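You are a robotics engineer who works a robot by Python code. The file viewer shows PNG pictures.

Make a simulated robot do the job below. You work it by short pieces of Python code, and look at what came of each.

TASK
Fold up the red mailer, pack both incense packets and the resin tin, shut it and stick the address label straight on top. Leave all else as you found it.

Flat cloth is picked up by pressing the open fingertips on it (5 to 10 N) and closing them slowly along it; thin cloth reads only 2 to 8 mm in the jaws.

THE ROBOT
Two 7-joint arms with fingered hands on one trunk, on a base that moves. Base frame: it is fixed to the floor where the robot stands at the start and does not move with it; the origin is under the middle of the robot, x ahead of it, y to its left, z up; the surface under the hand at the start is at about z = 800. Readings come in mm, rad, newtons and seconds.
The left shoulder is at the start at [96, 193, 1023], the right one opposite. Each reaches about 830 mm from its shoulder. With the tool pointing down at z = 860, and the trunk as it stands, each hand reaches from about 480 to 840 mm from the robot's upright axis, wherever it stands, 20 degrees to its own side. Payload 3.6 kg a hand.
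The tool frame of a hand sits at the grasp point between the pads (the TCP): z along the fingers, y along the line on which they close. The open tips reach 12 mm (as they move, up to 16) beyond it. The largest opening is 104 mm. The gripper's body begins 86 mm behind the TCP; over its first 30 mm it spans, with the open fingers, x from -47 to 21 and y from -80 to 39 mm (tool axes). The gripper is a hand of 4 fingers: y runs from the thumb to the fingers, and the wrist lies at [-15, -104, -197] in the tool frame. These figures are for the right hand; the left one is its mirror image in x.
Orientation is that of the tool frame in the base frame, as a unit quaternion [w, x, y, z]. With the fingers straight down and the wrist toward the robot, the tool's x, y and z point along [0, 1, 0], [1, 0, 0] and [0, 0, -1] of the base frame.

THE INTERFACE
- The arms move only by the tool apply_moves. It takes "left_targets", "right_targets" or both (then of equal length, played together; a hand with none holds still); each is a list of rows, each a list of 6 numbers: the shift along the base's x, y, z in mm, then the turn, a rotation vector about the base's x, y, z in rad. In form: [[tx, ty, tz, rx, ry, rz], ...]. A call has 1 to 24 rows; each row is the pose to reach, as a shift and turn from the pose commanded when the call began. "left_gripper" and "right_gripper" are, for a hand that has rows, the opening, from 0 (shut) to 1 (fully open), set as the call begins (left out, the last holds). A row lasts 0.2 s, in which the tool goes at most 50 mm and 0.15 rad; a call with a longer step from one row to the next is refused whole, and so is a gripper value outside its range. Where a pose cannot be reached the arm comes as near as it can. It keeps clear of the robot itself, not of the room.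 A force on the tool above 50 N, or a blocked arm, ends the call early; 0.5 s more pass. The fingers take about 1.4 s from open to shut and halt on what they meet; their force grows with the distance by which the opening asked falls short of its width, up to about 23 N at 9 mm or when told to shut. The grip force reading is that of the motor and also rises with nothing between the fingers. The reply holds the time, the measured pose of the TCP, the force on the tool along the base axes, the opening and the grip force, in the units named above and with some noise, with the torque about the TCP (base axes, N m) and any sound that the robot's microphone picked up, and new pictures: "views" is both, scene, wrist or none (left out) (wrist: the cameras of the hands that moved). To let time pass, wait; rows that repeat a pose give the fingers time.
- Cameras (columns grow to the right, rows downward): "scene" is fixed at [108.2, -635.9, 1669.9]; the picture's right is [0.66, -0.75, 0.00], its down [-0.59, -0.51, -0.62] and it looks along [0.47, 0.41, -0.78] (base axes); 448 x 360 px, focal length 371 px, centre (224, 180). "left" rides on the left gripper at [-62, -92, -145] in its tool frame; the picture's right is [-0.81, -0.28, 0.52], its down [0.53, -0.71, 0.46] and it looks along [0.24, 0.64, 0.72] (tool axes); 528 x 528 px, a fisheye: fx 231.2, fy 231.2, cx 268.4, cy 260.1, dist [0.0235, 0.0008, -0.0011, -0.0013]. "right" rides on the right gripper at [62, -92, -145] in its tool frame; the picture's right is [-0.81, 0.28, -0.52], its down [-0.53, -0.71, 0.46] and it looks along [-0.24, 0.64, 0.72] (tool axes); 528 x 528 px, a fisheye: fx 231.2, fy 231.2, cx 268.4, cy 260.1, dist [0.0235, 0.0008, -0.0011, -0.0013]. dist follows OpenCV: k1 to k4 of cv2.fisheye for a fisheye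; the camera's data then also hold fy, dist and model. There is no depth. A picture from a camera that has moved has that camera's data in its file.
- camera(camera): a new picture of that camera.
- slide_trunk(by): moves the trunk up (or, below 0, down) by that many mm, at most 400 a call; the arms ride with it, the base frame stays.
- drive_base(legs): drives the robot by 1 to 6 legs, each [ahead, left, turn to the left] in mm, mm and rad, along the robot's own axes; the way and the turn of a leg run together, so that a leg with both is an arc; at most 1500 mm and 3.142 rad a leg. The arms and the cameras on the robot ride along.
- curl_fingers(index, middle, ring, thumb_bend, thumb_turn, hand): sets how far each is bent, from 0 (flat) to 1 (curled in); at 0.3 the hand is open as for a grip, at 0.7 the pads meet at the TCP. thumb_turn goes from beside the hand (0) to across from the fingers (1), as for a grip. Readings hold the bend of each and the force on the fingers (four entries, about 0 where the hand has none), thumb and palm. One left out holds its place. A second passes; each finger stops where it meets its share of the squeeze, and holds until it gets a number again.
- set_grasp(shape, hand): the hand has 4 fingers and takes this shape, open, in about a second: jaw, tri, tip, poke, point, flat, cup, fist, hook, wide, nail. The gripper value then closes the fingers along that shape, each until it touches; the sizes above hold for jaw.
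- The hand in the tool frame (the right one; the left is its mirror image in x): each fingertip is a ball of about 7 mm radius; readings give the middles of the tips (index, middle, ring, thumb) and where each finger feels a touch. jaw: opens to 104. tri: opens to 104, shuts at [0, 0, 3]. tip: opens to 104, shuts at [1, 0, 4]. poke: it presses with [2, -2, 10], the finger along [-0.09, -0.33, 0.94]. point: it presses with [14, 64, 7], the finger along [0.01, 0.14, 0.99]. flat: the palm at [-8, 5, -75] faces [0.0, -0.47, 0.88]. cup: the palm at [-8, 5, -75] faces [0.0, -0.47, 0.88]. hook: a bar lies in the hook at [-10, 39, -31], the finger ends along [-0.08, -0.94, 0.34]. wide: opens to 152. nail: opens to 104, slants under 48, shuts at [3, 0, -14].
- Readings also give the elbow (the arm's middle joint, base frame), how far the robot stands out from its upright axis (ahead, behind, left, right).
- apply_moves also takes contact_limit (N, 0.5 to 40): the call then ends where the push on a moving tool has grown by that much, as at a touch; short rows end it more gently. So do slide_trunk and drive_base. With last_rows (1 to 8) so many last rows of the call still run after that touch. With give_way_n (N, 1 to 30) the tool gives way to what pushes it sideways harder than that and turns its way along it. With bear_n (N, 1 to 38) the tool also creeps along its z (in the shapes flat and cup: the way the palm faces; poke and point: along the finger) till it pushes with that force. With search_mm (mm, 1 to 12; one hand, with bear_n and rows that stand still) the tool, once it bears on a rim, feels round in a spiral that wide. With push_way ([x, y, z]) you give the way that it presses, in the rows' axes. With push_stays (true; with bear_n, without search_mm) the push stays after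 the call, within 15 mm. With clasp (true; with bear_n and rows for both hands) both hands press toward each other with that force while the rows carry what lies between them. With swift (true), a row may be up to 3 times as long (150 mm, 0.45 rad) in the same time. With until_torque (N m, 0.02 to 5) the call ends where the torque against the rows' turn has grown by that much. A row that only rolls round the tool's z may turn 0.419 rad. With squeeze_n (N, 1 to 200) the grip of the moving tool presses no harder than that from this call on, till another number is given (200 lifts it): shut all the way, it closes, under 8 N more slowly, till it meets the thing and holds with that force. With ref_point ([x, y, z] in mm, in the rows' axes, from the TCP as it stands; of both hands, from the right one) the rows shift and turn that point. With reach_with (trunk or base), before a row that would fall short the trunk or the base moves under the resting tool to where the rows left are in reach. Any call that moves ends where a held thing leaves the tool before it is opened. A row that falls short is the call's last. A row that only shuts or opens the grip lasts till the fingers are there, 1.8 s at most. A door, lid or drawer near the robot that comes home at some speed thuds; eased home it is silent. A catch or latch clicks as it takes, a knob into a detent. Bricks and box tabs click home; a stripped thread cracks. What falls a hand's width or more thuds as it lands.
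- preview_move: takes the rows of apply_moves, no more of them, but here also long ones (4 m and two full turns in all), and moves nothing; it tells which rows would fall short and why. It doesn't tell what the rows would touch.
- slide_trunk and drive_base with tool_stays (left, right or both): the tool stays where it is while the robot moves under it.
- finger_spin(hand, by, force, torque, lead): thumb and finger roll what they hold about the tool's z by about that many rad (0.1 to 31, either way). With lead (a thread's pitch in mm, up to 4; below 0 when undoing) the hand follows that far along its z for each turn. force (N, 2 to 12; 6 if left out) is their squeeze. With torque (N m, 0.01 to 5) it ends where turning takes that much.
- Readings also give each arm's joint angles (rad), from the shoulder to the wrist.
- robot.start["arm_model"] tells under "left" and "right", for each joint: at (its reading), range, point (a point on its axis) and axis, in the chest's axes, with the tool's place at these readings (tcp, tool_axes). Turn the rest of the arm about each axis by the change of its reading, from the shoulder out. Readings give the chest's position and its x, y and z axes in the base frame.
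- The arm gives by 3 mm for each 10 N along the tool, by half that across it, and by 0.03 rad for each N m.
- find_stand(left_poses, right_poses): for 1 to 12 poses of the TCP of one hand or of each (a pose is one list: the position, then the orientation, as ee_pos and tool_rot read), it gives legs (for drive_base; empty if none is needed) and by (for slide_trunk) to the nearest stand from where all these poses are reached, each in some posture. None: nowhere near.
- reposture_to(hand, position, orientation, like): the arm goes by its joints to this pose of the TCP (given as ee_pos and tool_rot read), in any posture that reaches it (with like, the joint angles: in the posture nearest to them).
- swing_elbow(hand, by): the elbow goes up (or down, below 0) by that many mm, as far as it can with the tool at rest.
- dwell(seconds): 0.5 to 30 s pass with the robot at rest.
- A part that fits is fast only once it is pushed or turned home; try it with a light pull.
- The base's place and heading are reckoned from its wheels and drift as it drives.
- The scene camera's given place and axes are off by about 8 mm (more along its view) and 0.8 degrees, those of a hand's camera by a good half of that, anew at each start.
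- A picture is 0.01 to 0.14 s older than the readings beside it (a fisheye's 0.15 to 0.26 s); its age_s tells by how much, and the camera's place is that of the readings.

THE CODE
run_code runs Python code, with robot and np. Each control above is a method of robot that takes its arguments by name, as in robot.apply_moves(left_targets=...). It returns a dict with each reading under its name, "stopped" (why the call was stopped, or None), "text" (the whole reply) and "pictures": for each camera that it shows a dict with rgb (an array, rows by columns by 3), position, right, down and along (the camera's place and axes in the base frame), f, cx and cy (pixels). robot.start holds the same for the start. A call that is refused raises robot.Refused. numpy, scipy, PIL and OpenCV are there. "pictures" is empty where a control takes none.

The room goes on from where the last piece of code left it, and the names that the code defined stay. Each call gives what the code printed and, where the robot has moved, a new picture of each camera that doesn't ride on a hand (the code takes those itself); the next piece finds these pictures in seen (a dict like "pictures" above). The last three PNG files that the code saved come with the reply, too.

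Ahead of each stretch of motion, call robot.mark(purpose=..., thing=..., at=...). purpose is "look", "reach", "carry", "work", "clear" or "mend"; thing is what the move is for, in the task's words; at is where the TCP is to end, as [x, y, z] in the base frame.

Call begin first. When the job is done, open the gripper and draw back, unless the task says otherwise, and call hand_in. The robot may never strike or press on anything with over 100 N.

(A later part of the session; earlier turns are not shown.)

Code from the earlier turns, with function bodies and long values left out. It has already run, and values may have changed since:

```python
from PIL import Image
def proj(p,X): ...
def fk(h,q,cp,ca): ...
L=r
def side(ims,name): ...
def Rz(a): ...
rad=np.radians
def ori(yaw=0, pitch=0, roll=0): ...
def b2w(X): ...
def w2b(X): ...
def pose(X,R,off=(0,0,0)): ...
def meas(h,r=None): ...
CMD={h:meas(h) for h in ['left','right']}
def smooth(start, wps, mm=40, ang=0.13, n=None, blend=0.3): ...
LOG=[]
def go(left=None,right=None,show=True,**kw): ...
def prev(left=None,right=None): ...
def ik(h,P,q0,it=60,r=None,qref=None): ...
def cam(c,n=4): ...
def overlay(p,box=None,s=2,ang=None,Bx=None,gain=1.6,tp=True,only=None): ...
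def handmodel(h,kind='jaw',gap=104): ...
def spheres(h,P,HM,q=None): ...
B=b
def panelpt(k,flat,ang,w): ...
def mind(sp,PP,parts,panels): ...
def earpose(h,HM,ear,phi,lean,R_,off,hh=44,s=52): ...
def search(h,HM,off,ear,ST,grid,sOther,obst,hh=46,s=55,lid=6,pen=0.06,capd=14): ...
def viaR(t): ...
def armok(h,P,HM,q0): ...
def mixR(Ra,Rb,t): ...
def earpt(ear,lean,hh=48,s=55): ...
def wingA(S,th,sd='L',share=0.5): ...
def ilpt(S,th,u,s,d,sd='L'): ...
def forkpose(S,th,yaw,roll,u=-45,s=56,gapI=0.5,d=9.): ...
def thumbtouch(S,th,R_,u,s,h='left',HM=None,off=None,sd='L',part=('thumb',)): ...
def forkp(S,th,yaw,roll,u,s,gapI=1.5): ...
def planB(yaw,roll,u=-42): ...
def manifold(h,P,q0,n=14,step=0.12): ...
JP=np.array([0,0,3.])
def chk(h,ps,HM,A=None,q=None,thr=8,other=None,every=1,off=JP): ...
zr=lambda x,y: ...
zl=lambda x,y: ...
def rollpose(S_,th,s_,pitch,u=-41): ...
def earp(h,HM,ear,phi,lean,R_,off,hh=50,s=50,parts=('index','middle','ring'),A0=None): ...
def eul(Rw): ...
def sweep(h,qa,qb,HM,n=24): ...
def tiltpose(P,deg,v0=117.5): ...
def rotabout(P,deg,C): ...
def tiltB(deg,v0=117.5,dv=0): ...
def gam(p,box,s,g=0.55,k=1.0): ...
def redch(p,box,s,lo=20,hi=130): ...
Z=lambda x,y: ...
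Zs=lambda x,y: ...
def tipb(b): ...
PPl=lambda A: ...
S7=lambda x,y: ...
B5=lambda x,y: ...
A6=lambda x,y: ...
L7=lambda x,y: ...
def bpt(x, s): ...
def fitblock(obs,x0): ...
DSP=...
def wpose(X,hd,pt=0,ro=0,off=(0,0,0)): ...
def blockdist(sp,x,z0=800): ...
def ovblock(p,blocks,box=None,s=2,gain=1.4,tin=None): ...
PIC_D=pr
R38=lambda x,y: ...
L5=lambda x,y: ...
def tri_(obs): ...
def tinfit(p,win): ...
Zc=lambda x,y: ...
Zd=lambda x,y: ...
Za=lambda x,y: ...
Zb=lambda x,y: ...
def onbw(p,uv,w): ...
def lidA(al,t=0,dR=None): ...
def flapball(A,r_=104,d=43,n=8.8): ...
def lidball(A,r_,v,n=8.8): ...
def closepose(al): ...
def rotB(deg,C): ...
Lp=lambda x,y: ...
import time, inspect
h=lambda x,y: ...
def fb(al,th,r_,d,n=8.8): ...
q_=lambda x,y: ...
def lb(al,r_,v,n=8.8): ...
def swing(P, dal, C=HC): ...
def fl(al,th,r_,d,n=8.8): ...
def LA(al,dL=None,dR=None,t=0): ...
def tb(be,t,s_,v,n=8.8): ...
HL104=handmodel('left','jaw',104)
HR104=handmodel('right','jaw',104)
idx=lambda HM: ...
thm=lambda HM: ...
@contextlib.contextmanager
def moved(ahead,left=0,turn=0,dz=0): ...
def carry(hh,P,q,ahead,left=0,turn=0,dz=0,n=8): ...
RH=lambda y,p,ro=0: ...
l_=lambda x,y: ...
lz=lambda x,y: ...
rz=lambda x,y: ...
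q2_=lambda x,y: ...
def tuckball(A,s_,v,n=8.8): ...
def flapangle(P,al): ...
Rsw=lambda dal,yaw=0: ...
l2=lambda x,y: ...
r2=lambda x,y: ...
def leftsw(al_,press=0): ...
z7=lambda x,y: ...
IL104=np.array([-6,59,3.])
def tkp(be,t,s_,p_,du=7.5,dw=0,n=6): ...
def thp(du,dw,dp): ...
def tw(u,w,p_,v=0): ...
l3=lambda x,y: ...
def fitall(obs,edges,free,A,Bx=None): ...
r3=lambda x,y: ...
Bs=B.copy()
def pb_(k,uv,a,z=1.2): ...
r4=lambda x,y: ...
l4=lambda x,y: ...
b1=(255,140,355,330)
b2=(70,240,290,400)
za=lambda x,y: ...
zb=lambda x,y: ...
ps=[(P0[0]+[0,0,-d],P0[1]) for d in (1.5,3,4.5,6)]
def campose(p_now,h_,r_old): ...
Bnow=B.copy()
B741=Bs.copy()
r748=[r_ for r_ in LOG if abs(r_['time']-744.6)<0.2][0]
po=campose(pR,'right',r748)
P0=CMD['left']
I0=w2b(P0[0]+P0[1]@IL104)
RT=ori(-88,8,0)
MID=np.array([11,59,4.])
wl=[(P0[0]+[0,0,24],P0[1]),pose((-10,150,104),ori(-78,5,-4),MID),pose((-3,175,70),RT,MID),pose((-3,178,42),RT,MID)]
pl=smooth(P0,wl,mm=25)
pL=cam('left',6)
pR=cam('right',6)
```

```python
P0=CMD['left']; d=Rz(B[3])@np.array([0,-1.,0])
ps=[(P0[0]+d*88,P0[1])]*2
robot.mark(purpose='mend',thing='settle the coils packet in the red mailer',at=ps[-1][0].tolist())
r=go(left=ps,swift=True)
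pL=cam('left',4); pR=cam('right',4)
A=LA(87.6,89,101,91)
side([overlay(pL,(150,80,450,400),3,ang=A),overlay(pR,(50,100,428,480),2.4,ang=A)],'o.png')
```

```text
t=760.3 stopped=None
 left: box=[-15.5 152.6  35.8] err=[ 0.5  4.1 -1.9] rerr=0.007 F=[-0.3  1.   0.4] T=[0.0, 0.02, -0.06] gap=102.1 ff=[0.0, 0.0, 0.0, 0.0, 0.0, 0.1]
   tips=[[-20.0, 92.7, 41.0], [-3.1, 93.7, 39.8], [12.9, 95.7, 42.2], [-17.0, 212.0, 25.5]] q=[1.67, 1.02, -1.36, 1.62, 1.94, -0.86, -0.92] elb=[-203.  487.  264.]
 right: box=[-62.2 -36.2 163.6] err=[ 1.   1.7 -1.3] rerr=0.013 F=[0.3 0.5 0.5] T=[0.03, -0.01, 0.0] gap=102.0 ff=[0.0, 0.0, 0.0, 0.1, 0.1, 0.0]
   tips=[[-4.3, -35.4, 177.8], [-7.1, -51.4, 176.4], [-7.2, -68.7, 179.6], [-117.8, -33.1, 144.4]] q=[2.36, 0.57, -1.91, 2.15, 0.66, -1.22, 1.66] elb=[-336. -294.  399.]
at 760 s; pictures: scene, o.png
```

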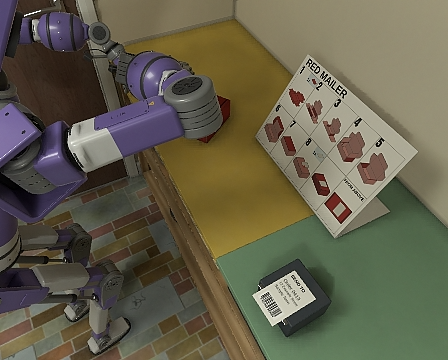

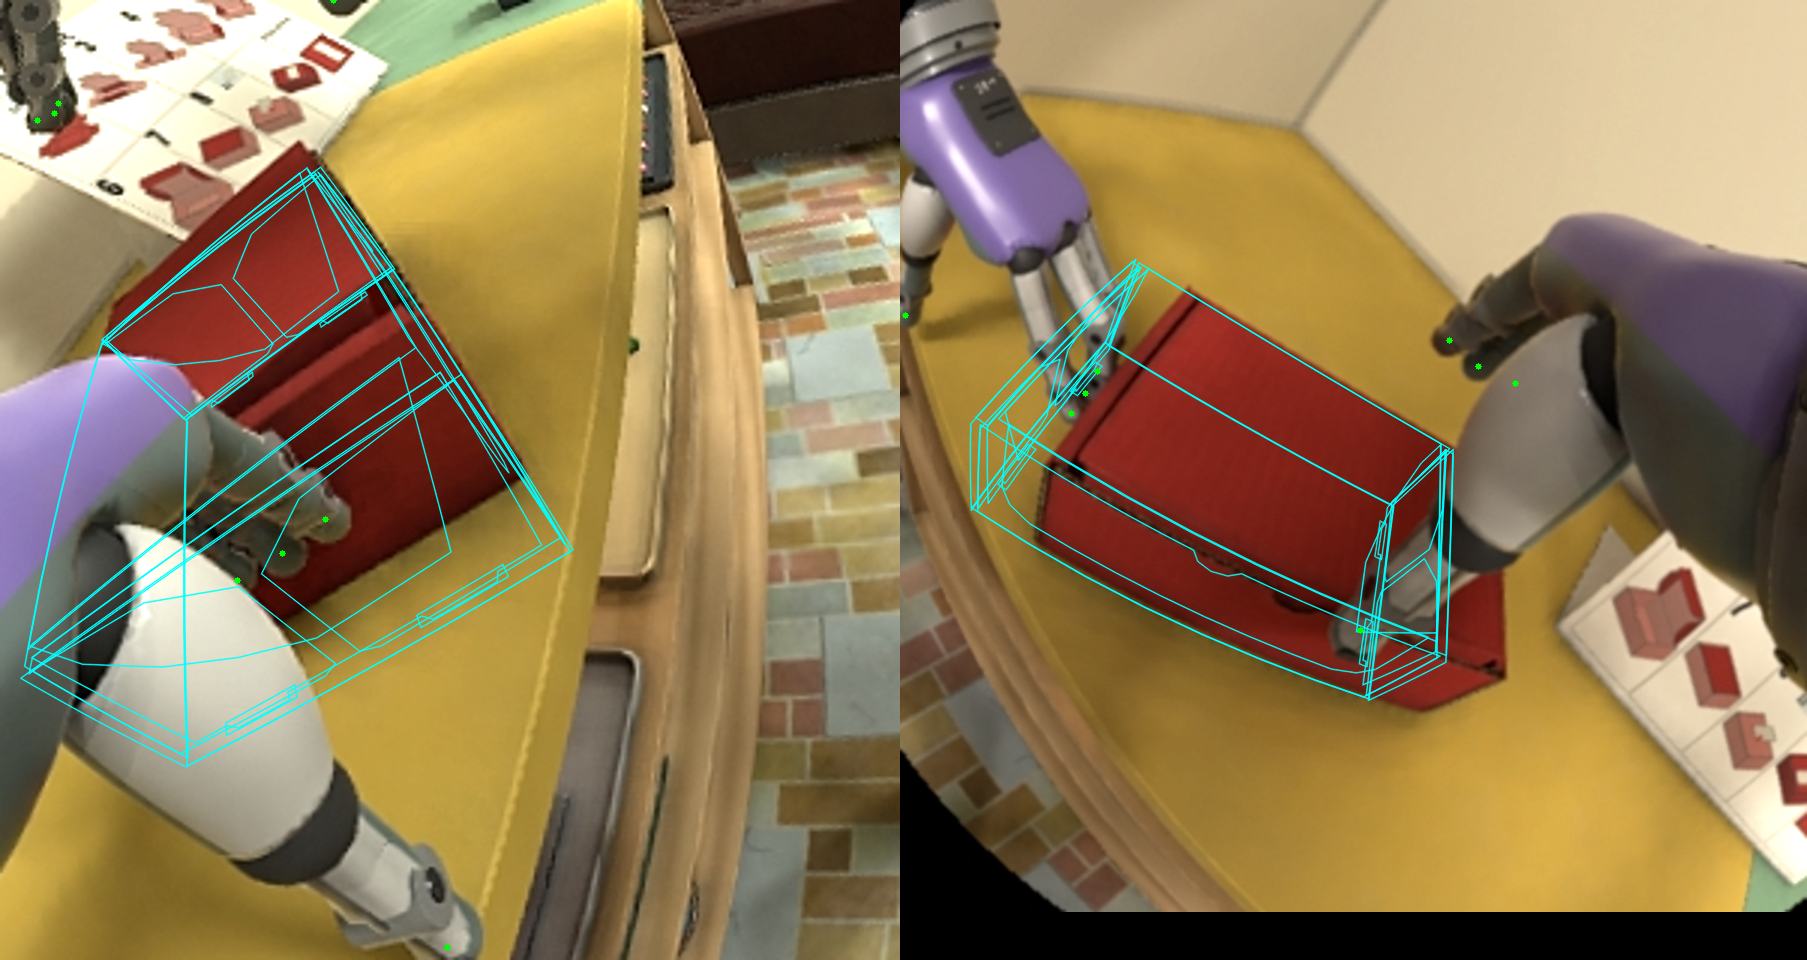

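```python
pL=cam('left',8); pR=cam('right',8)
b1=(230,110,340,260); b2=(95,205,315,405)
side([gam(pL,b1,7,0.5),gam(pR,b2,5.5,0.55)],'o.png')
```

```text
at 760 s; pictures: o.png
```

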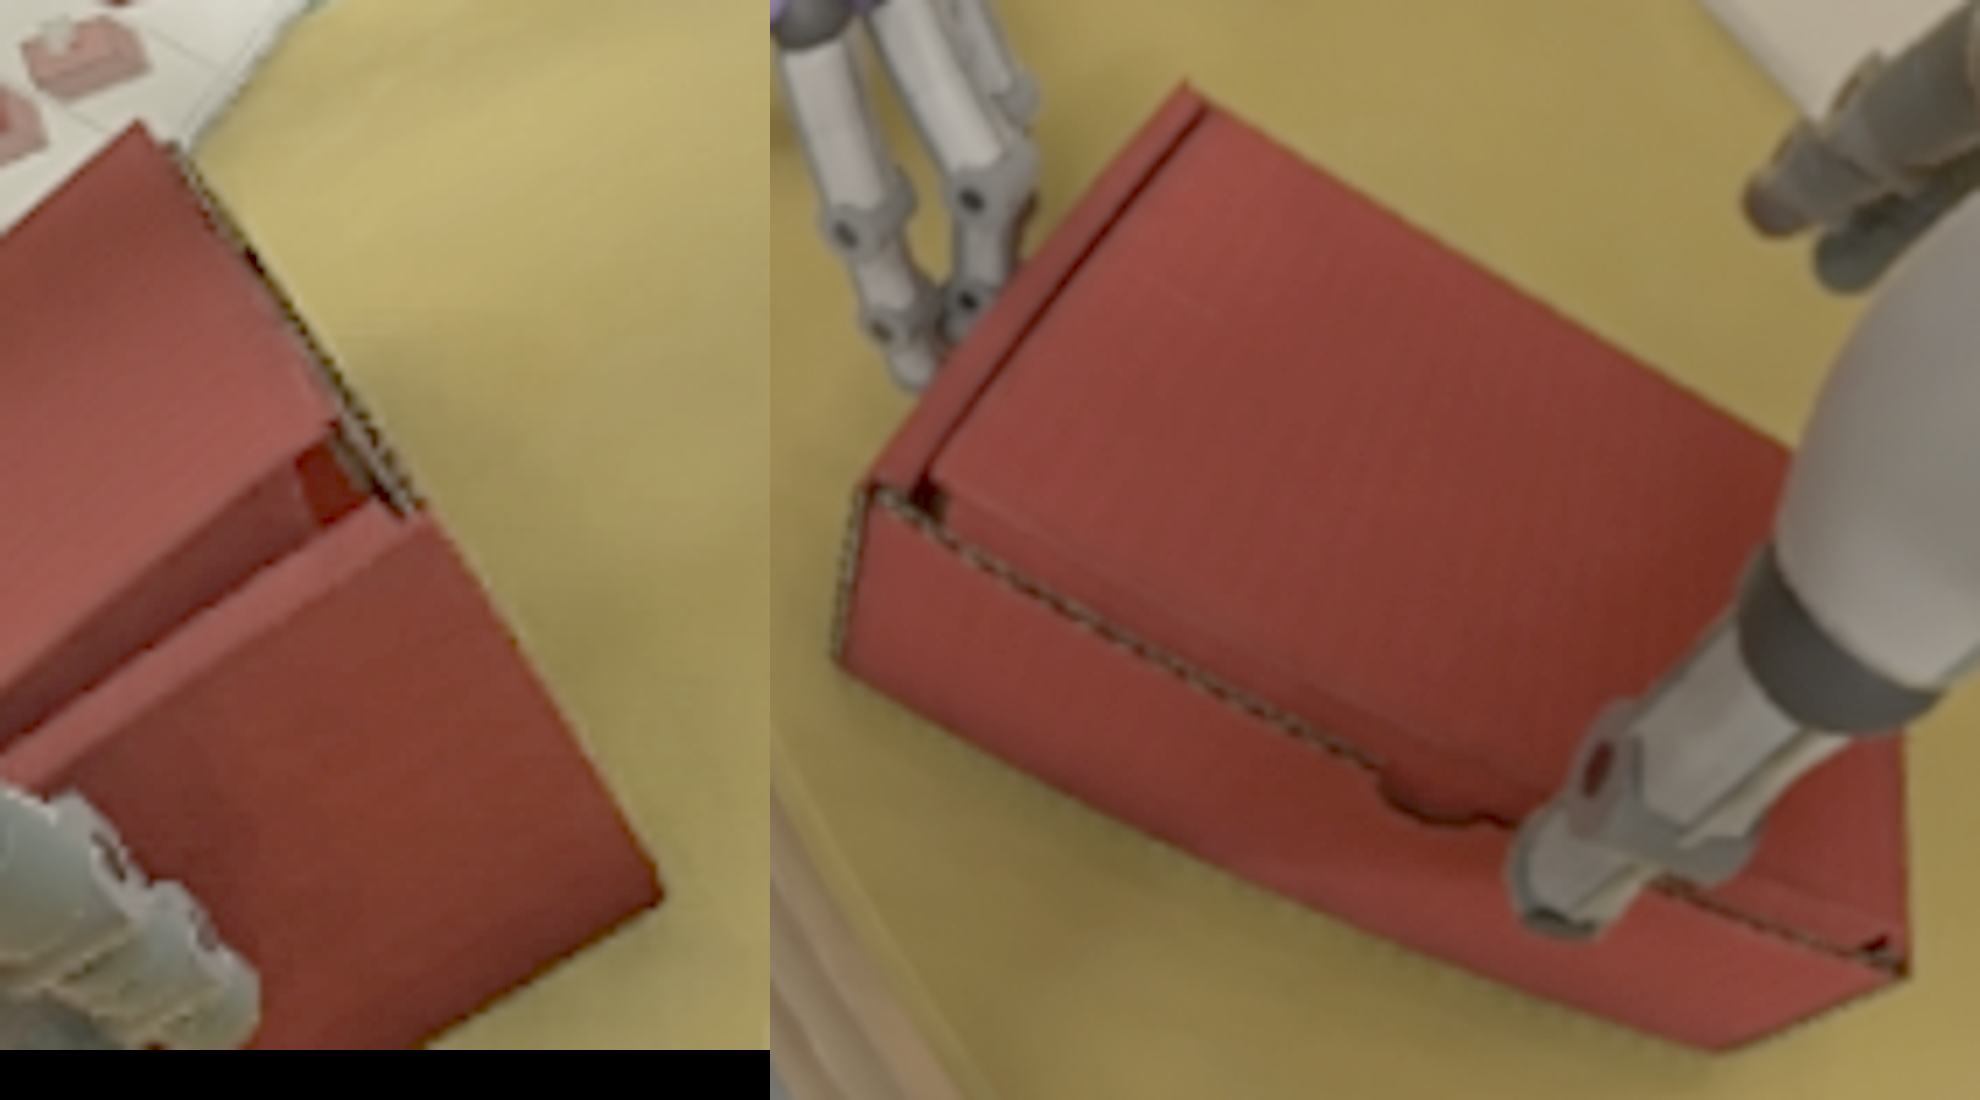

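```python
za=lambda x,y:np.array([x/7+230-0.43,y/7+110-0.43]); zb=lambda x,y:np.array([(x-770)/5.5+95-0.41,y/5.5+205-0.41])
obs=[(pL,'lid',(290.5,106),za(335,422)),(pR,'lid',(290.5,106),zb(935,470)),(pL,'lid',(290.5,-106),za(138,120)),(pL,'SL',(-75.5,188),za(428,515)),(pR,'SL',(-75.5,188),zb(865,484)),(pL,'base',(-75.5,117),za(663,897)),(pR,'base',(-75.5,117),zb(835,660)),(pR,'base',(-75.5,-117),zb(1720,1052)),(pR,'SL',(75.5,188),zb(1187,80)),(pR,'SR',(-75.5,-188),zb(1908,968))]
Bx=B.copy(); Bx[:3]=b2w((0,-42,0))
a,b=fitall(obs,[],['lid','K'],LA(87,89,101,91),Bx); B[:]=b
print('lid corner',tri_([(pL,za(335,422)),(pR,zb(935,470))]),'Ftop',tri_([(pL,za(405,500)),(pR,zb(885,492))]),'side',tri_([(pL,za(428,515)),(pR,zb(865,484))]), B)
MIDR=np.array([-11,59,4.]); RPr=ori(0,8,0)
P1=pose((-48,-5,92),RPr,MIDR)
pr=smooth(CMD['right'],[pose((-42,-8,125),ori(-1,10,0),MIDR),P1],mm=28)
P0=CMD['left']; pl=smooth(P0,[(P0[0]+Rz(B[3])@np.array([0,22,6]),P0[1]),(P0[0]+Rz(B[3])@np.array([0,32,50]),P0[1])],n=len(pr))
chk('right',pr,HR104,LA(87,89,101,91),thr=12,off=MIDR,other=spheres('left',pl[-1],HL104,np.array(L['left_joint angles'])))
robot.mark(purpose='work',thing='press the lid of the red mailer shut',at=P1[0].tolist())
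r=go(left=pl,right=pr,show=False)
ps=[(P1[0]+[0,0,-d],P1[1]) for d in (4,8,11,14,16)]
r=go(right=ps,contact_limit=9)
pL=cam('left',6); pR=cam('right',6)
side([gam(pL,(200,120,380,330),5,0.5),gam(pR,(60,200,300,440),4.3,0.55)],'o.png')
```

```text
{'lid': 81.4, 'K': 94.1} beta 4.5 [  2.3 -37.4   0. ] 0.1 [-2.3 -0.4 -2.6  2.4 -1.3  1.2 -3.7  0.7 -1.2  1.8 -0.6  1.  -1.3  1.8  0.3  0.8 -1.   0.7 -0.1  1. ]
lid corner (array([-73.7, 105.7,  84. ]), np.float64(2.7)) Ftop (array([-75.6, 112.9,  73.7]), np.float64(2.1)) side (array([-76.5, 117.1,  72.8]), np.float64(2.5)) [753.354   95.2579 800.       0.2256]
  0 [-21. -13. 157.] e 0 [ 2.3  0.6 -1.9  2.2  0.7 -1.2  1.6]   143
  1 [-34. -10. 137.] e 0 [ 2.3  0.6 -1.9  2.2  0.7 -1.2  1.6]   138
  2 [-43.  -7. 115.] e 0 [ 2.3  0.6 -2.   2.2  0.7 -1.2  1.6]   135
  3 [-48.  -5.  92.] e 0 [ 2.2  0.6 -2.   2.2  0.6 -1.1  1.6]  index-lid:4 middle-lid:3 ring-lid:7 134
t=763.4 stopped=None
 left: box=[-17.7 217.6  89.5] err=[ 0.3 -0.4  1.8] rerr=0.007 F=[-0.4 -0.1  0.3] T=[0.0, 0.0, -0.04] gap=102.1 ff=[0.1, 0.1, 0.1, 0.0, 0.0, 0.1]
   tips=[[-22.2, 157.7, 94.7], [-4.7, 160.0, 94.0], [10.6, 160.7, 95.9], [-19.1, 277.0, 79.2]] q=[1.75, 1.11, -1.32, 1.67, 2.0, -0.96, -0.91] elb=[-218.  544.  289.]
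 right: box=[-107.2    6.8   71.6] err=[-0.2  0.8 -0.1] rerr=0.019 F=[-0.4 -0.   3.3] T=[0.02, -0.14, -0.01] gap=102.0 ff=[0.0, 2.3, 0.0, 0.1, 0.0, 0.0]
   tips=[[-48.1, 11.7, 78.1], [-48.6, -4.5, 76.9], [-48.4, -21.7, 79.8], [-164.9, 5.9, 59.9]] q=[2.22, 0.58, -2.02, 2.19, 0.55, -1.14, 1.68] elb=[-335. -262.  358.]
 | right_touch: [-, [-9.6, 61.9, 12.4], -, -]
at 763 s; pictures: scene, o.png
```

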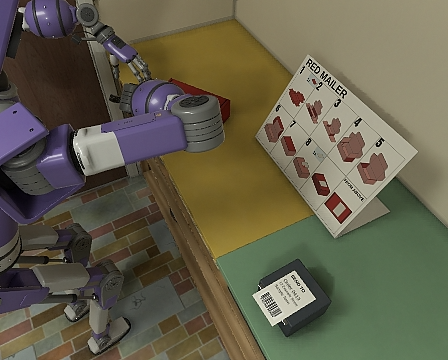

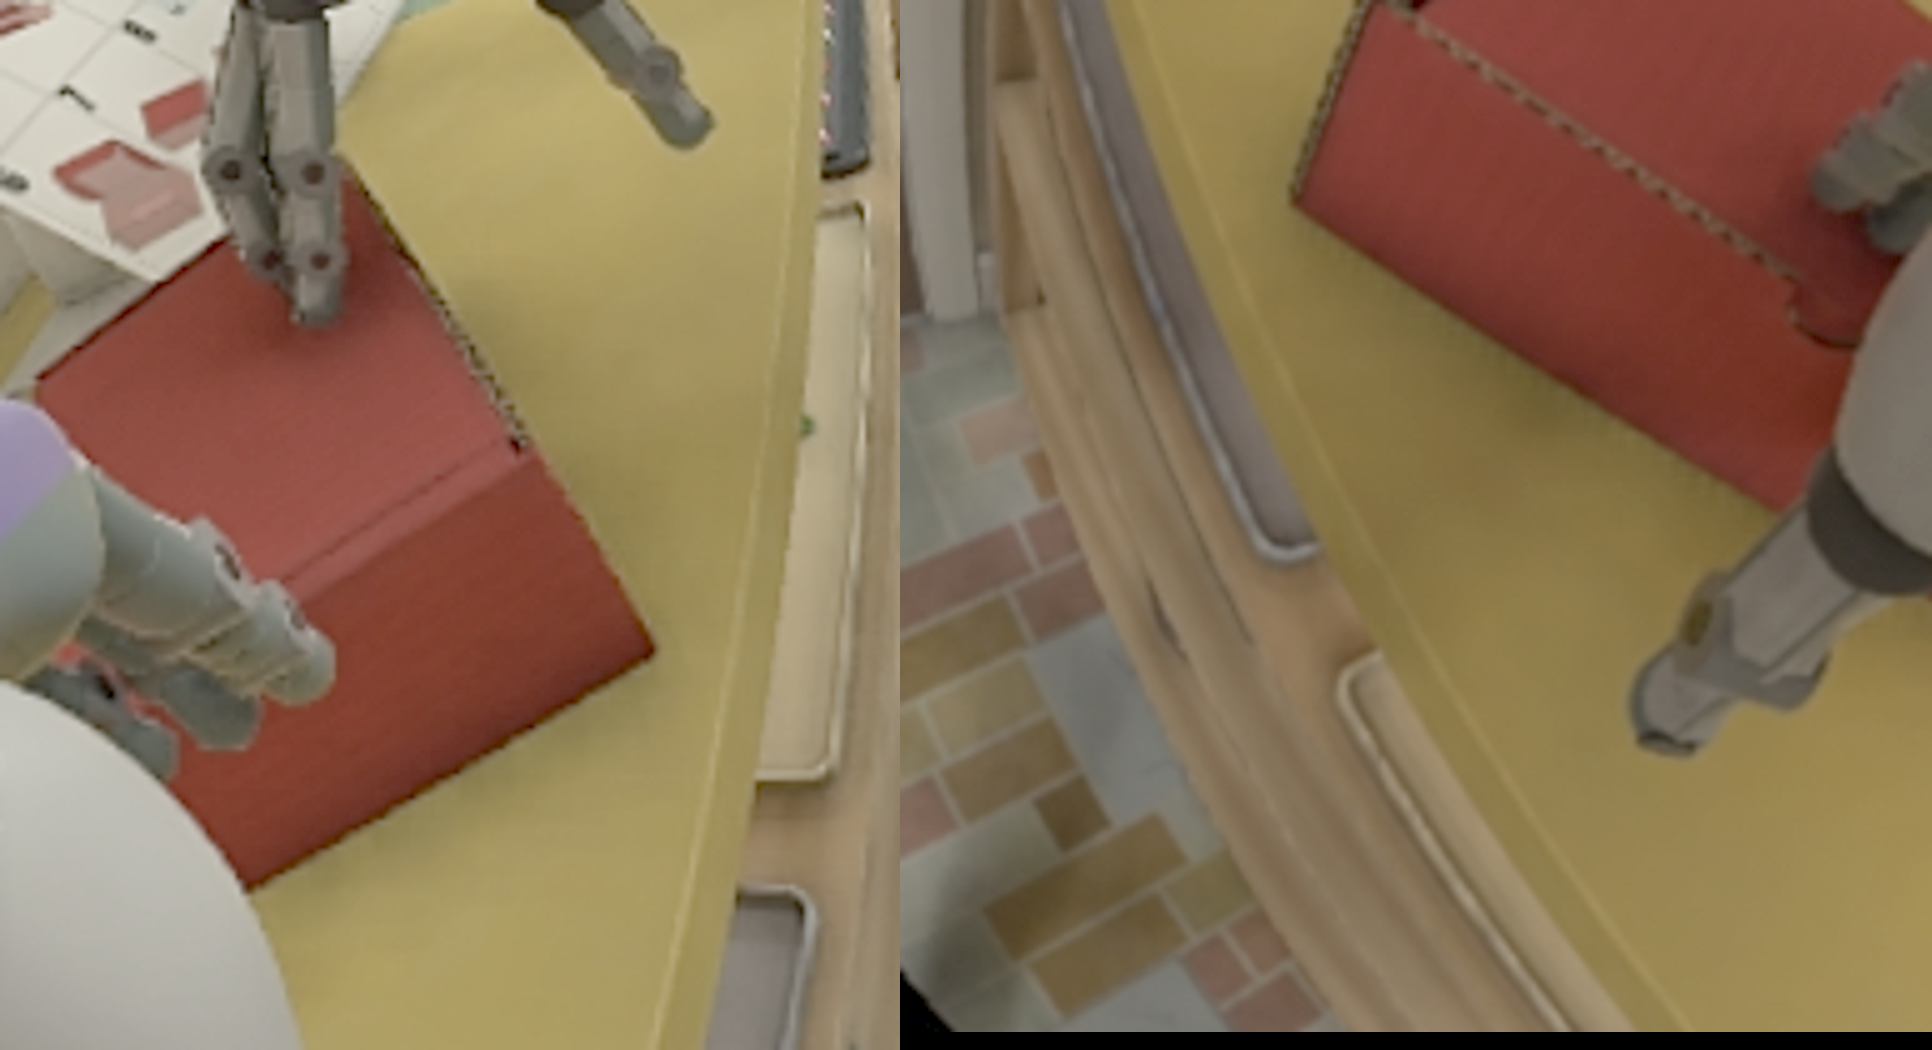

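```python
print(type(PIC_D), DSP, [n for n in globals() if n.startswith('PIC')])
p=PIC_D; print(np.round(p['position']))
uv=proj(p,np.array([[430,-525,873.]]))[0]; print(uv)
x0,y0=int(uv[0]-90),int(uv[1]-80)
pS=cam('scene',8)
side([gam(p,(x0,y0,x0+180,y0+180),5.5,0.6),gam(pS,(235,245,345,350),9,0.7)],'o.png')
gam(pS,(255,50,425,245),7,0.8).save('card.png')
```

```text
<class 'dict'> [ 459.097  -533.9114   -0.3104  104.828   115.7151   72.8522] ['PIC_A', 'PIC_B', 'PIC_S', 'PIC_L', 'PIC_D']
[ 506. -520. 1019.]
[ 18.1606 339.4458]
at 763 s; pictures: o.png, card.png
```

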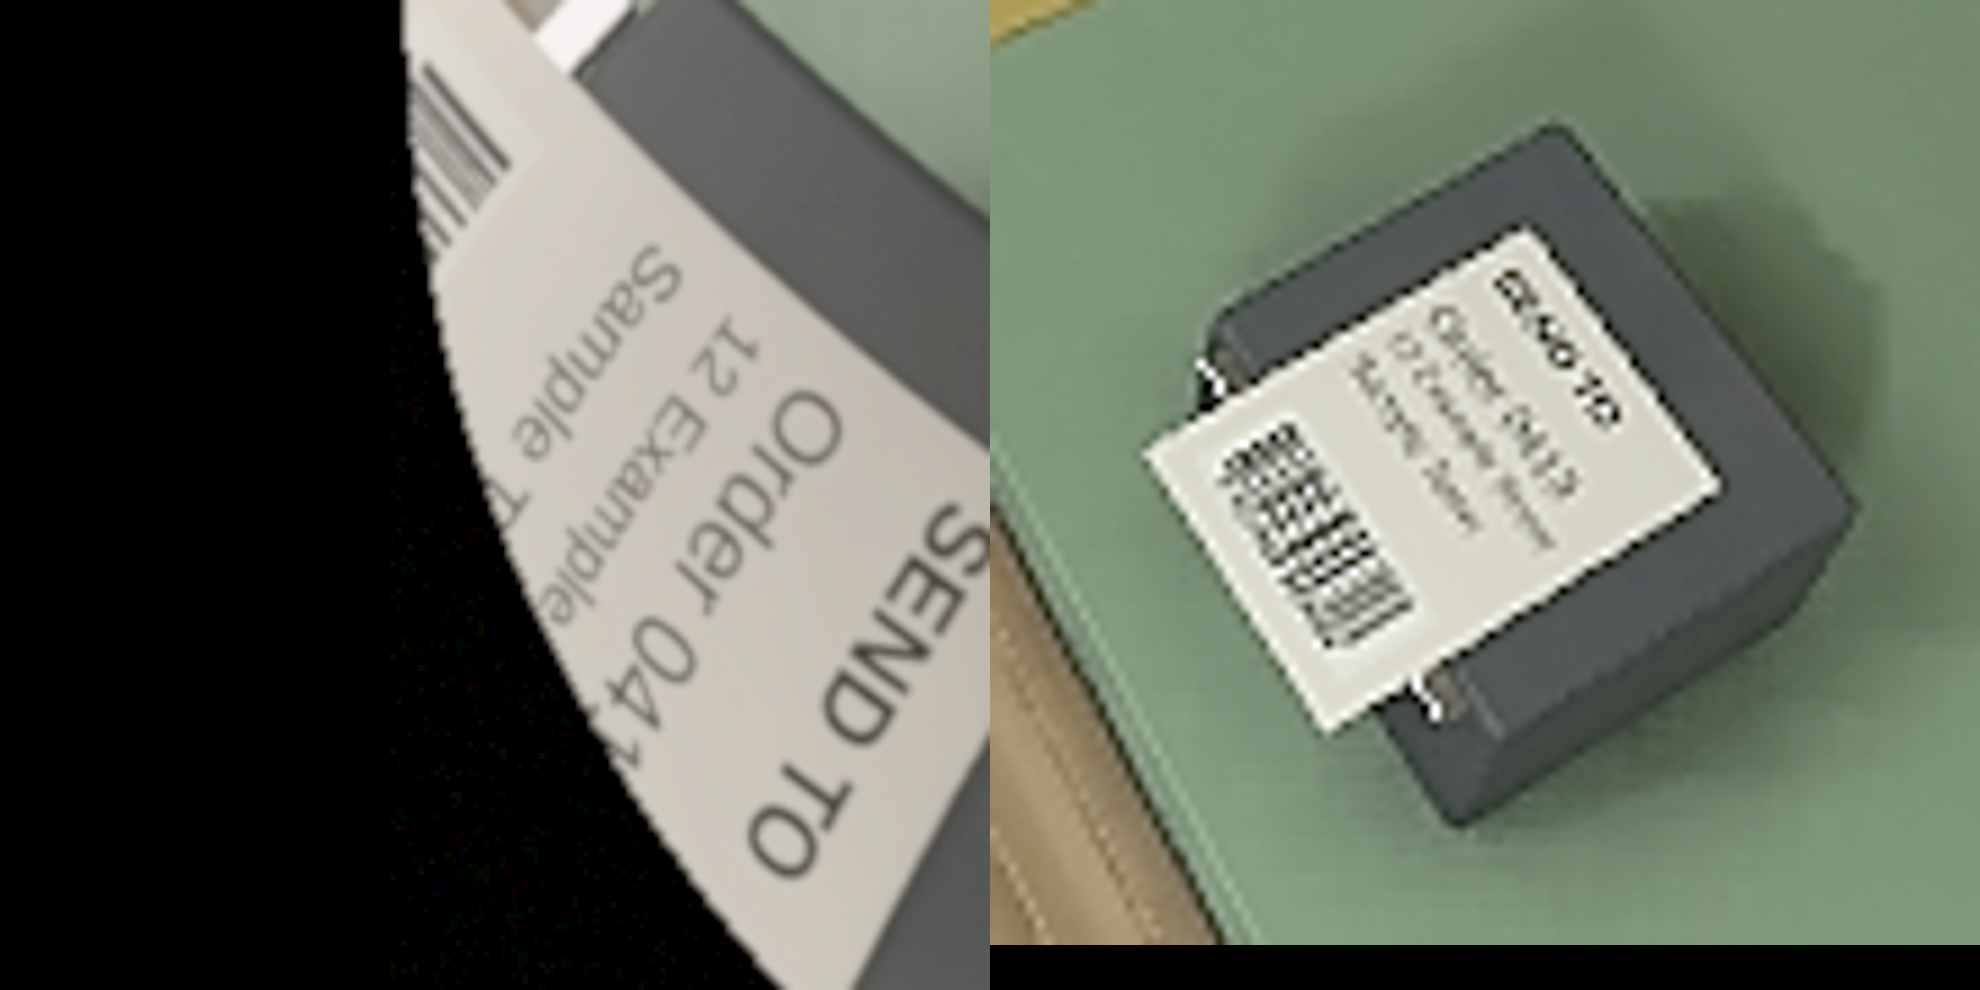

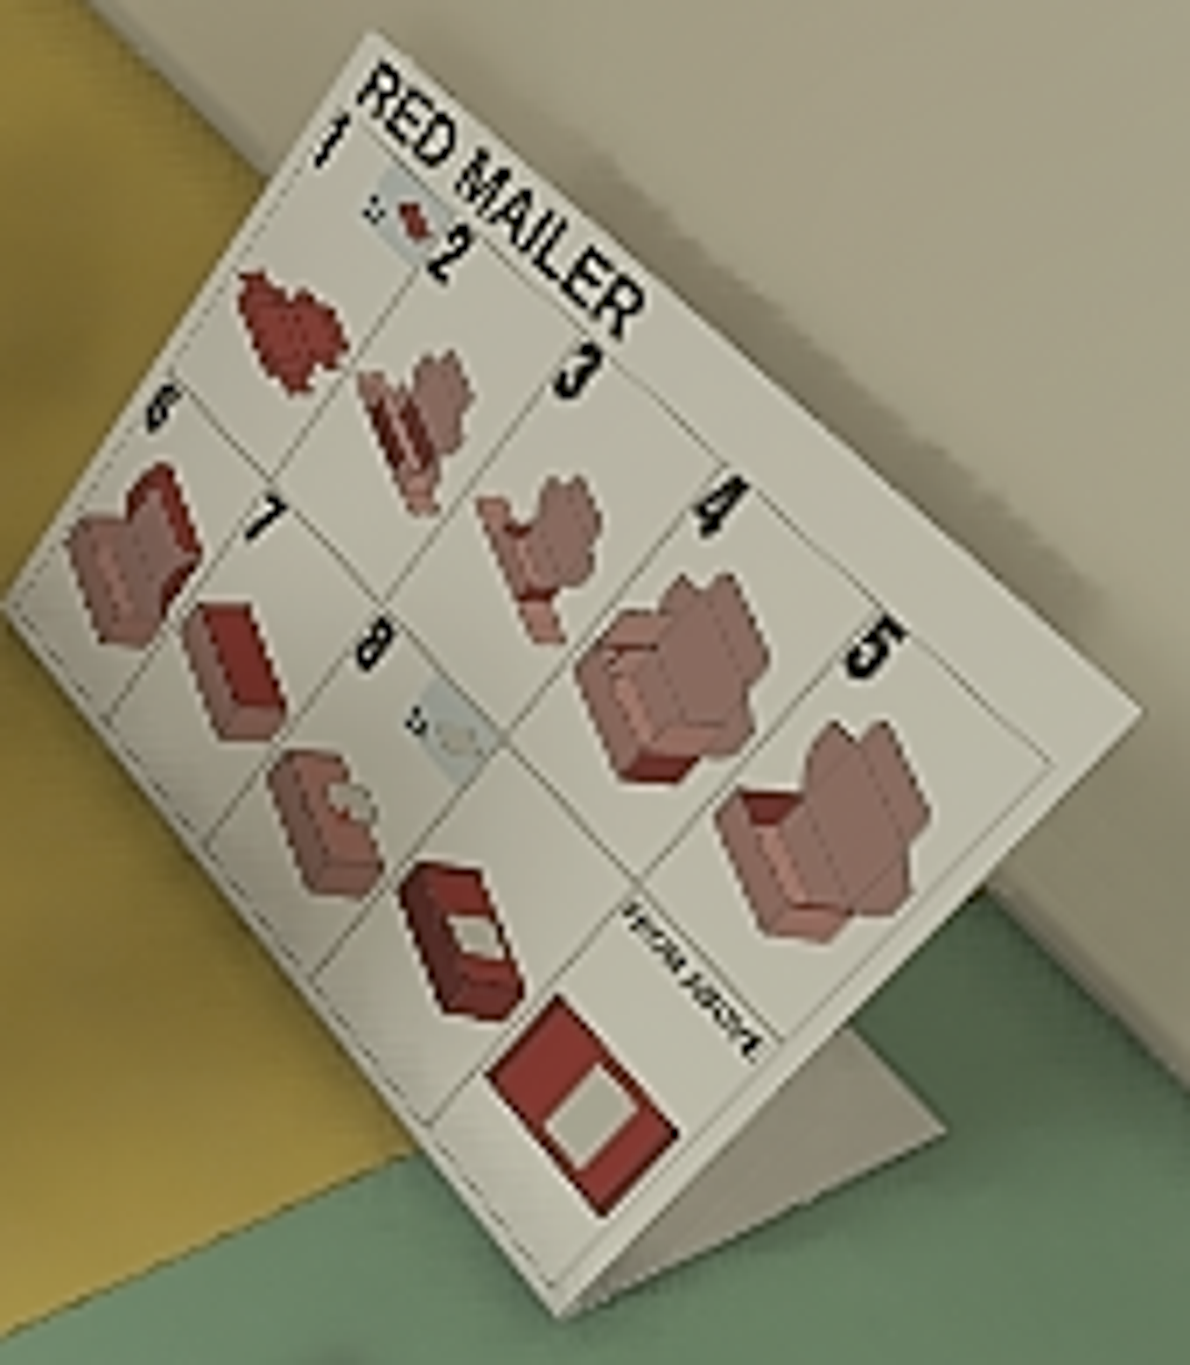

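```python
import cv2
pS=cam('scene',16)
im=pS['rgb'].astype(np.float32)
cz=lambda x,y:np.array([x/7+255-0.43,y/7+50-0.43])
src=np.float32([cz(375,30),cz(1143,710),cz(558,1320),cz(0,606)])
W,H=421*5,297*5
Hm=cv2.getPerspectiveTransform(src,np.float32([[0,0],[W,0],[W,H],[0,H]]))
out=cv2.warpPerspective(im,Hm,(W,H),flags=cv2.INTER_CUBIC)
Image.fromarray(np.clip(out[750:,700:]*1.2,0,255).astype(np.uint8)).save('card.png')
```

```text
at 763 s; pictures: card.png
```

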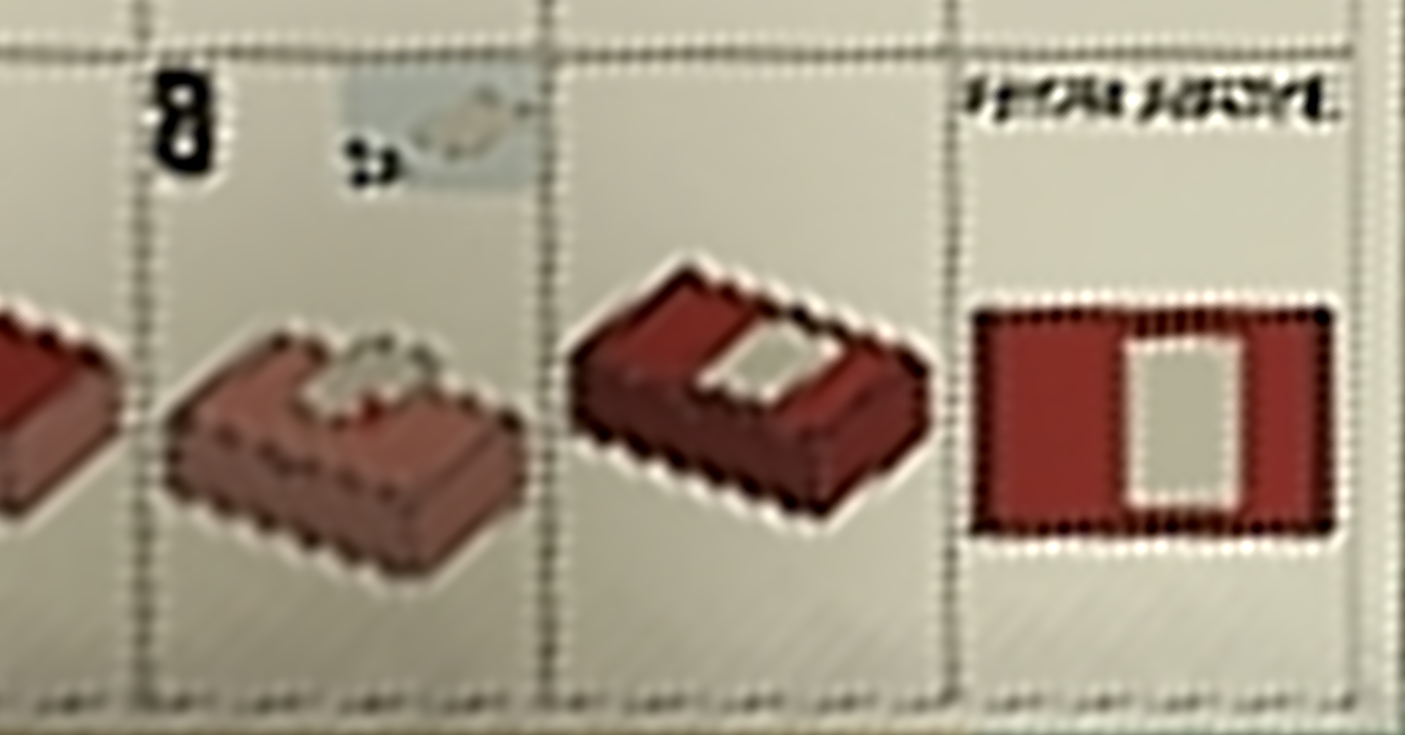

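```python
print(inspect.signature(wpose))
LC=np.array([(499.4,-505.4),(475.5,-578.7),(365.4,-543.7),(388.2,-470.6)])
near=(LC[2]+LC[3])/2; far=(LC[0]+LC[1])/2; ax=(far-near)/np.linalg.norm(far-near); hdL=np.degrees(np.arctan2(ax[1],ax[0])); print(near,hdL)
def lab(d,lat=0,z=873.): return np.r_[near+ax*d+np.array([-ax[1],ax[0]])*lat,z]
HR50=handmodel('right','jaw',50)
for pp,dh in [(85,0),(75,0),(75,-20)]:
    G=wpose(lab(11,4),hdL+dh,pp,0,JP); PRE=wpose(lab(-55,4),hdL+dh,pp,0,JP)
    P0=CMD['right']
    wps=[(P0[0]+[0,0,45],P0[1]),wpose((590,-100,925),-5,35,0),wpose((450,-350,905),-15+dh/2,62,0),PRE,G]
    path=smooth(P0,wps,mm=45,ang=0.13)
    q=np.array(L['right_joint angles']); out=[]
    for P in path:
        q,e,_,_=armok('right',P,HR50,q); out.append((round(e),q.round(1)))
    print(pp,dh,len(path)); 
    for o in out[::3]+out[-1:]: print('  ',o)
    prev(right=path)
```

```text
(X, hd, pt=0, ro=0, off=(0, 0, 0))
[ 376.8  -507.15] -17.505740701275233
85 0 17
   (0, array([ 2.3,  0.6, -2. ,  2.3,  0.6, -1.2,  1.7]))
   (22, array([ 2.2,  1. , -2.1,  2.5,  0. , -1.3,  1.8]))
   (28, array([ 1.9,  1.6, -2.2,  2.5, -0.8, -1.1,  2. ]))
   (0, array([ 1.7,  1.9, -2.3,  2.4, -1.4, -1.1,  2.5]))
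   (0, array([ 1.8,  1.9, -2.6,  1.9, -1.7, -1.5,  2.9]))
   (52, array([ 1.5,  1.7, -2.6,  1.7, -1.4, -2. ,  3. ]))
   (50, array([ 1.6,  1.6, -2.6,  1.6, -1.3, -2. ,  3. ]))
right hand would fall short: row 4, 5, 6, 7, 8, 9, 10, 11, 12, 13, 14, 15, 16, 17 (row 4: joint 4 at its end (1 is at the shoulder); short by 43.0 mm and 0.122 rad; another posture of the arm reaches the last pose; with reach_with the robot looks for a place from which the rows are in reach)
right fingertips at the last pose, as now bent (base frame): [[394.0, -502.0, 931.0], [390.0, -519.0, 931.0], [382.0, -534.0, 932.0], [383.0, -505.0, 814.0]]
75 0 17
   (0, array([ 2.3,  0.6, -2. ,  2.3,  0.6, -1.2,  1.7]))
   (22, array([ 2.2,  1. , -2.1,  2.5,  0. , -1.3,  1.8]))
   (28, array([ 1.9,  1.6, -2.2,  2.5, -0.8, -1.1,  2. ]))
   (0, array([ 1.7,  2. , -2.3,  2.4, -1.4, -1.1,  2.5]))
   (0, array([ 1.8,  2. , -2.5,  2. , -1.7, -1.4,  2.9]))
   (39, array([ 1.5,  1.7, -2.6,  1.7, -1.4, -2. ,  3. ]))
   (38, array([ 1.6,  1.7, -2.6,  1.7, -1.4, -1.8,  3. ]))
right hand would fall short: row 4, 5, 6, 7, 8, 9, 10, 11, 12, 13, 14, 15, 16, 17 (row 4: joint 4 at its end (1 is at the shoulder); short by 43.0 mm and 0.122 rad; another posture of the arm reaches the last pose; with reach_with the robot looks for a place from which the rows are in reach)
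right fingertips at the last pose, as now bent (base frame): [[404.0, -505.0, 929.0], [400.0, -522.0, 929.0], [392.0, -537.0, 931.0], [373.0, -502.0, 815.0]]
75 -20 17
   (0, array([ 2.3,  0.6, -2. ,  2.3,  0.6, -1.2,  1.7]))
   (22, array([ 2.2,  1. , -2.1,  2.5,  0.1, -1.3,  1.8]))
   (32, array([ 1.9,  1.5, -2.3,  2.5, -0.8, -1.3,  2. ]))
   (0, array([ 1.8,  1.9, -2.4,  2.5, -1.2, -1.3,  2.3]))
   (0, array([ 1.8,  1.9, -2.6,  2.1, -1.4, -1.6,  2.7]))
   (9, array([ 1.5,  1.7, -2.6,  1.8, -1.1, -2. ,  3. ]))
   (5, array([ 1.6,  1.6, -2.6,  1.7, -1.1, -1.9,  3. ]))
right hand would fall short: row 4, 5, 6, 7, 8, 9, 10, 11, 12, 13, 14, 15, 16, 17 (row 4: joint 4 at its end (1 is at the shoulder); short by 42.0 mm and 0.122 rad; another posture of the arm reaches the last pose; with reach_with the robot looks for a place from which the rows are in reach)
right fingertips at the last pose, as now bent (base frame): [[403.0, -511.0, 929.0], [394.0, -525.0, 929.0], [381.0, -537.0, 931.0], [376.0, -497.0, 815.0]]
at 763 s; pictures: scene
```

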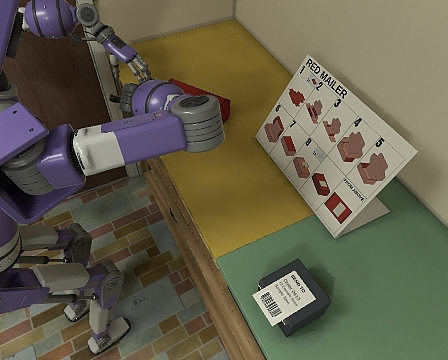

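```python
BX=(156.9,131.8); BH=-0.066
rng=np.array(robot.start['arm_model']['right']['range']); rngL=np.array(robot.start['arm_model']['left']['range'])
def marg(q,h_='right'):
    R_=rng if h_=='right' else rngL; return np.minimum(q-R_[:,0],R_[:,1]-q)
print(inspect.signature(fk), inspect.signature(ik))
G=wpose(lab(11,4),hdL,86,0,JP); PRE=wpose(lab(-55,4),hdL,86,0,JP)
PLACE=pose((-47,-12,100),ori(0,76,0),JP)
rs=np.random.RandomState(0)
def sols(h_,P,n=25):
    out=[]; R_=rng if h_=='right' else rngL
    for i in range(n):
        q0=R_[:,0]+(R_[:,1]-R_[:,0])*rs.uniform(0.15,0.85,7)
        q,e,_,_=armok(h_,P,HR50,q0)
        if e<1: out.append(q)
    return sorted(out,key=lambda q:-marg(q,h_).min())
def tobase(x,y,hd):
    d=Rz(-BH)@np.array([x-BX[0],y-BX[1],0]); return d[0],d[1],rad(hd)-BH
t0=time.time()
for st in [(110,-50,-8),(80,-50,-12),(60,-80,-8)]:
    with moved(*tobase(*st)):
        S=sols('right',PRE); print(st,len(S))
        for q in S[:8:2]:
            path=smooth(PRE,[G,wpose(lab(-30,0,915),hdL,86,0,JP),pose((-70,-60,130),ori(0,80,0),JP),PLACE],mm=50)
            m=9;em=0; qq=q
            for P in path:
                qq,e,_,_=armok('right',P,HR50,qq); m=min(m,marg(qq).min()); em=max(em,e)
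            print('  ',q.round(1),'->',qq.round(1),'marg',round(m,2),'e',round(em))
print(time.time()-t0)
```

```text
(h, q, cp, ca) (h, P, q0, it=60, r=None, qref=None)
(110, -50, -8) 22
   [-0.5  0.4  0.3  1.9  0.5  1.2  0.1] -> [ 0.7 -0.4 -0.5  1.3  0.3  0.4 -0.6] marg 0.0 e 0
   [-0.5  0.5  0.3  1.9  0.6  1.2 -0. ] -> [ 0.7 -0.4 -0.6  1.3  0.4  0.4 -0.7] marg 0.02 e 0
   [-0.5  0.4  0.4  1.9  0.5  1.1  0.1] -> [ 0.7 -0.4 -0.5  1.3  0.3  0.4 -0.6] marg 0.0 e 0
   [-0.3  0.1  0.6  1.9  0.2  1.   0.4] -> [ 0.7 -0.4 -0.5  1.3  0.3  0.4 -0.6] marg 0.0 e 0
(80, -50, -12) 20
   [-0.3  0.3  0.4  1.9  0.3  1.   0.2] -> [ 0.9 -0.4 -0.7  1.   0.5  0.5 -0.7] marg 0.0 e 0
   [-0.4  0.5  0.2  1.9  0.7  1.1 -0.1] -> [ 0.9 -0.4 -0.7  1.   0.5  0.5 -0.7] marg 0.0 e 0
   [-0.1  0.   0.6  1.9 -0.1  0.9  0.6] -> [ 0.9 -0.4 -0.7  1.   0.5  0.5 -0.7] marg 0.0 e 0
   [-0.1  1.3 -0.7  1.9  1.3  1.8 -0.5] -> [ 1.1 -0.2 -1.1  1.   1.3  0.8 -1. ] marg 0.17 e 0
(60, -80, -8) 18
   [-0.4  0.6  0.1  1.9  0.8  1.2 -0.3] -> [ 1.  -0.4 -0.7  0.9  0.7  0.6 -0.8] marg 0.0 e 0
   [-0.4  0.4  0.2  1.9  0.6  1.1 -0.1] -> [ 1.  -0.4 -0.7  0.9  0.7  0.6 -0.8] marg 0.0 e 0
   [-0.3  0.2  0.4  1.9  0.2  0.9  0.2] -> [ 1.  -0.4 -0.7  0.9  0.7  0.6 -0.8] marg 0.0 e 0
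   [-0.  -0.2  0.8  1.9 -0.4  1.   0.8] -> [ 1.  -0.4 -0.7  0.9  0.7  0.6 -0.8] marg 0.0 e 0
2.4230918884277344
at 763 s; pictures: none, as the robot has not moved
```

```python
for st in [(156.9,131.8,-3.78),(100,90,-8),(70,40,-8),(110,60,-15)]:
    with moved(*tobase(*st)):
        S=sols('right',PRE); print(st,len(S))
        for q in S[:9:3]:
            path=smooth(PRE,[G,wpose(lab(-30,0,915),hdL,86,0,JP),pose((-70,-60,130),ori(0,80,0),JP),PLACE],mm=50)
            m=9;em=0; qq=q
            for P in path:
                qq,e,_,_=armok('right',P,HR50,qq); m=min(m,marg(qq).min()); em=max(em,e)
            print('  ',q.round(1),round(marg(q).min(),2),'->',qq.round(1),'marg',round(m,2),'e',round(em))
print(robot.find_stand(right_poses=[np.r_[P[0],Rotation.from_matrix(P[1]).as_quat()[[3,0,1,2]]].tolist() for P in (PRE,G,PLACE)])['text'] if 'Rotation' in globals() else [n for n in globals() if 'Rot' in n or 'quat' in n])
```

```text
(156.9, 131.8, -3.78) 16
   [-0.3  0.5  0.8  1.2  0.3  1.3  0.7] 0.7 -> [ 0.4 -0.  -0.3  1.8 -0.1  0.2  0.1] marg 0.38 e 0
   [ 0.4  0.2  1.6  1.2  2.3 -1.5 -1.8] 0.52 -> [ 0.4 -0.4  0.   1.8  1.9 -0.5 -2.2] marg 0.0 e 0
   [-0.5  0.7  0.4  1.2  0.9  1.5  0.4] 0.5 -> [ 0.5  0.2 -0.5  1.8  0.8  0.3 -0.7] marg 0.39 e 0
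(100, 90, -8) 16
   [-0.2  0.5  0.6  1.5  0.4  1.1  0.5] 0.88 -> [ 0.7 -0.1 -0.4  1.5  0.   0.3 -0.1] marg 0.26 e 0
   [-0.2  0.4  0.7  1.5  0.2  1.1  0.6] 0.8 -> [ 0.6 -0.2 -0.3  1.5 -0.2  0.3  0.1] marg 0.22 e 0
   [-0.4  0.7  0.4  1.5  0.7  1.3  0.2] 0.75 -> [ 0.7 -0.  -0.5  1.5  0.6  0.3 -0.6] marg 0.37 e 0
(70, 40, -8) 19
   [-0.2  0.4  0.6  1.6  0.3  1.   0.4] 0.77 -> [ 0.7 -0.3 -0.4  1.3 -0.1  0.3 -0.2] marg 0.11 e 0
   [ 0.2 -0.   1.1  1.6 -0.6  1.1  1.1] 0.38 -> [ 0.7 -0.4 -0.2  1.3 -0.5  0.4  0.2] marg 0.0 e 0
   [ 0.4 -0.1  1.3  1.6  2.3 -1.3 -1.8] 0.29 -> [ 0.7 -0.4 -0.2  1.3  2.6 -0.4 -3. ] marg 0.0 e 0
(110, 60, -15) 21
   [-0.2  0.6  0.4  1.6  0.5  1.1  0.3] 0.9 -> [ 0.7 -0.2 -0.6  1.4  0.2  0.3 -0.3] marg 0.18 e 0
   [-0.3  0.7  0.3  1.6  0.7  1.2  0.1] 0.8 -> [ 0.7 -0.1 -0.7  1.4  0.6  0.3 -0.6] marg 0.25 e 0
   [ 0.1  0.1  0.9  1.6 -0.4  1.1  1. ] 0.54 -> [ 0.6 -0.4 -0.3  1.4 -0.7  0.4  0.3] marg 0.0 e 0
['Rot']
at 763 s; pictures: none, as the robot has not moved
```

```python
cp=np.array(L['chest position']); ca=L['chest axes']
PRE2=wpose(lab(-75,4,885),hdL,84,0,JP)
qa0=np.array(L['right_joint angles'])
UP=(CMD['right'][0]+Rz(B[3])@np.array([-5,-25,55]),CMD['right'][1])
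qa=armok('right',UP,HR104,qa0)[0]
qb=armok('right',PRE2,HR104,np.array([-0.3,0.5,0.8,1.2,0.3,1.3,0.7]))[0]; print(qa.round(2),qb.round(2))
o=fk('right',qa,cp,ca); print(type(o),len(o),[np.shape(x) for x in o])
dep=lambda X:X[...,0]*0.931-X[...,1]*0.366-518
sweep('right',qa,qb,HR104,n=14)
```

```text
[ 2.38  0.69 -1.99  2.24  0.75 -1.09  1.56] [-0.37  0.43  0.83  1.31  0.33  1.27  0.71]
<class 'tuple'> 4 [(3,), (3, 3), (7, 3), (7, 3)]
at 763 s; pictures: none, as the robot has not moved
```

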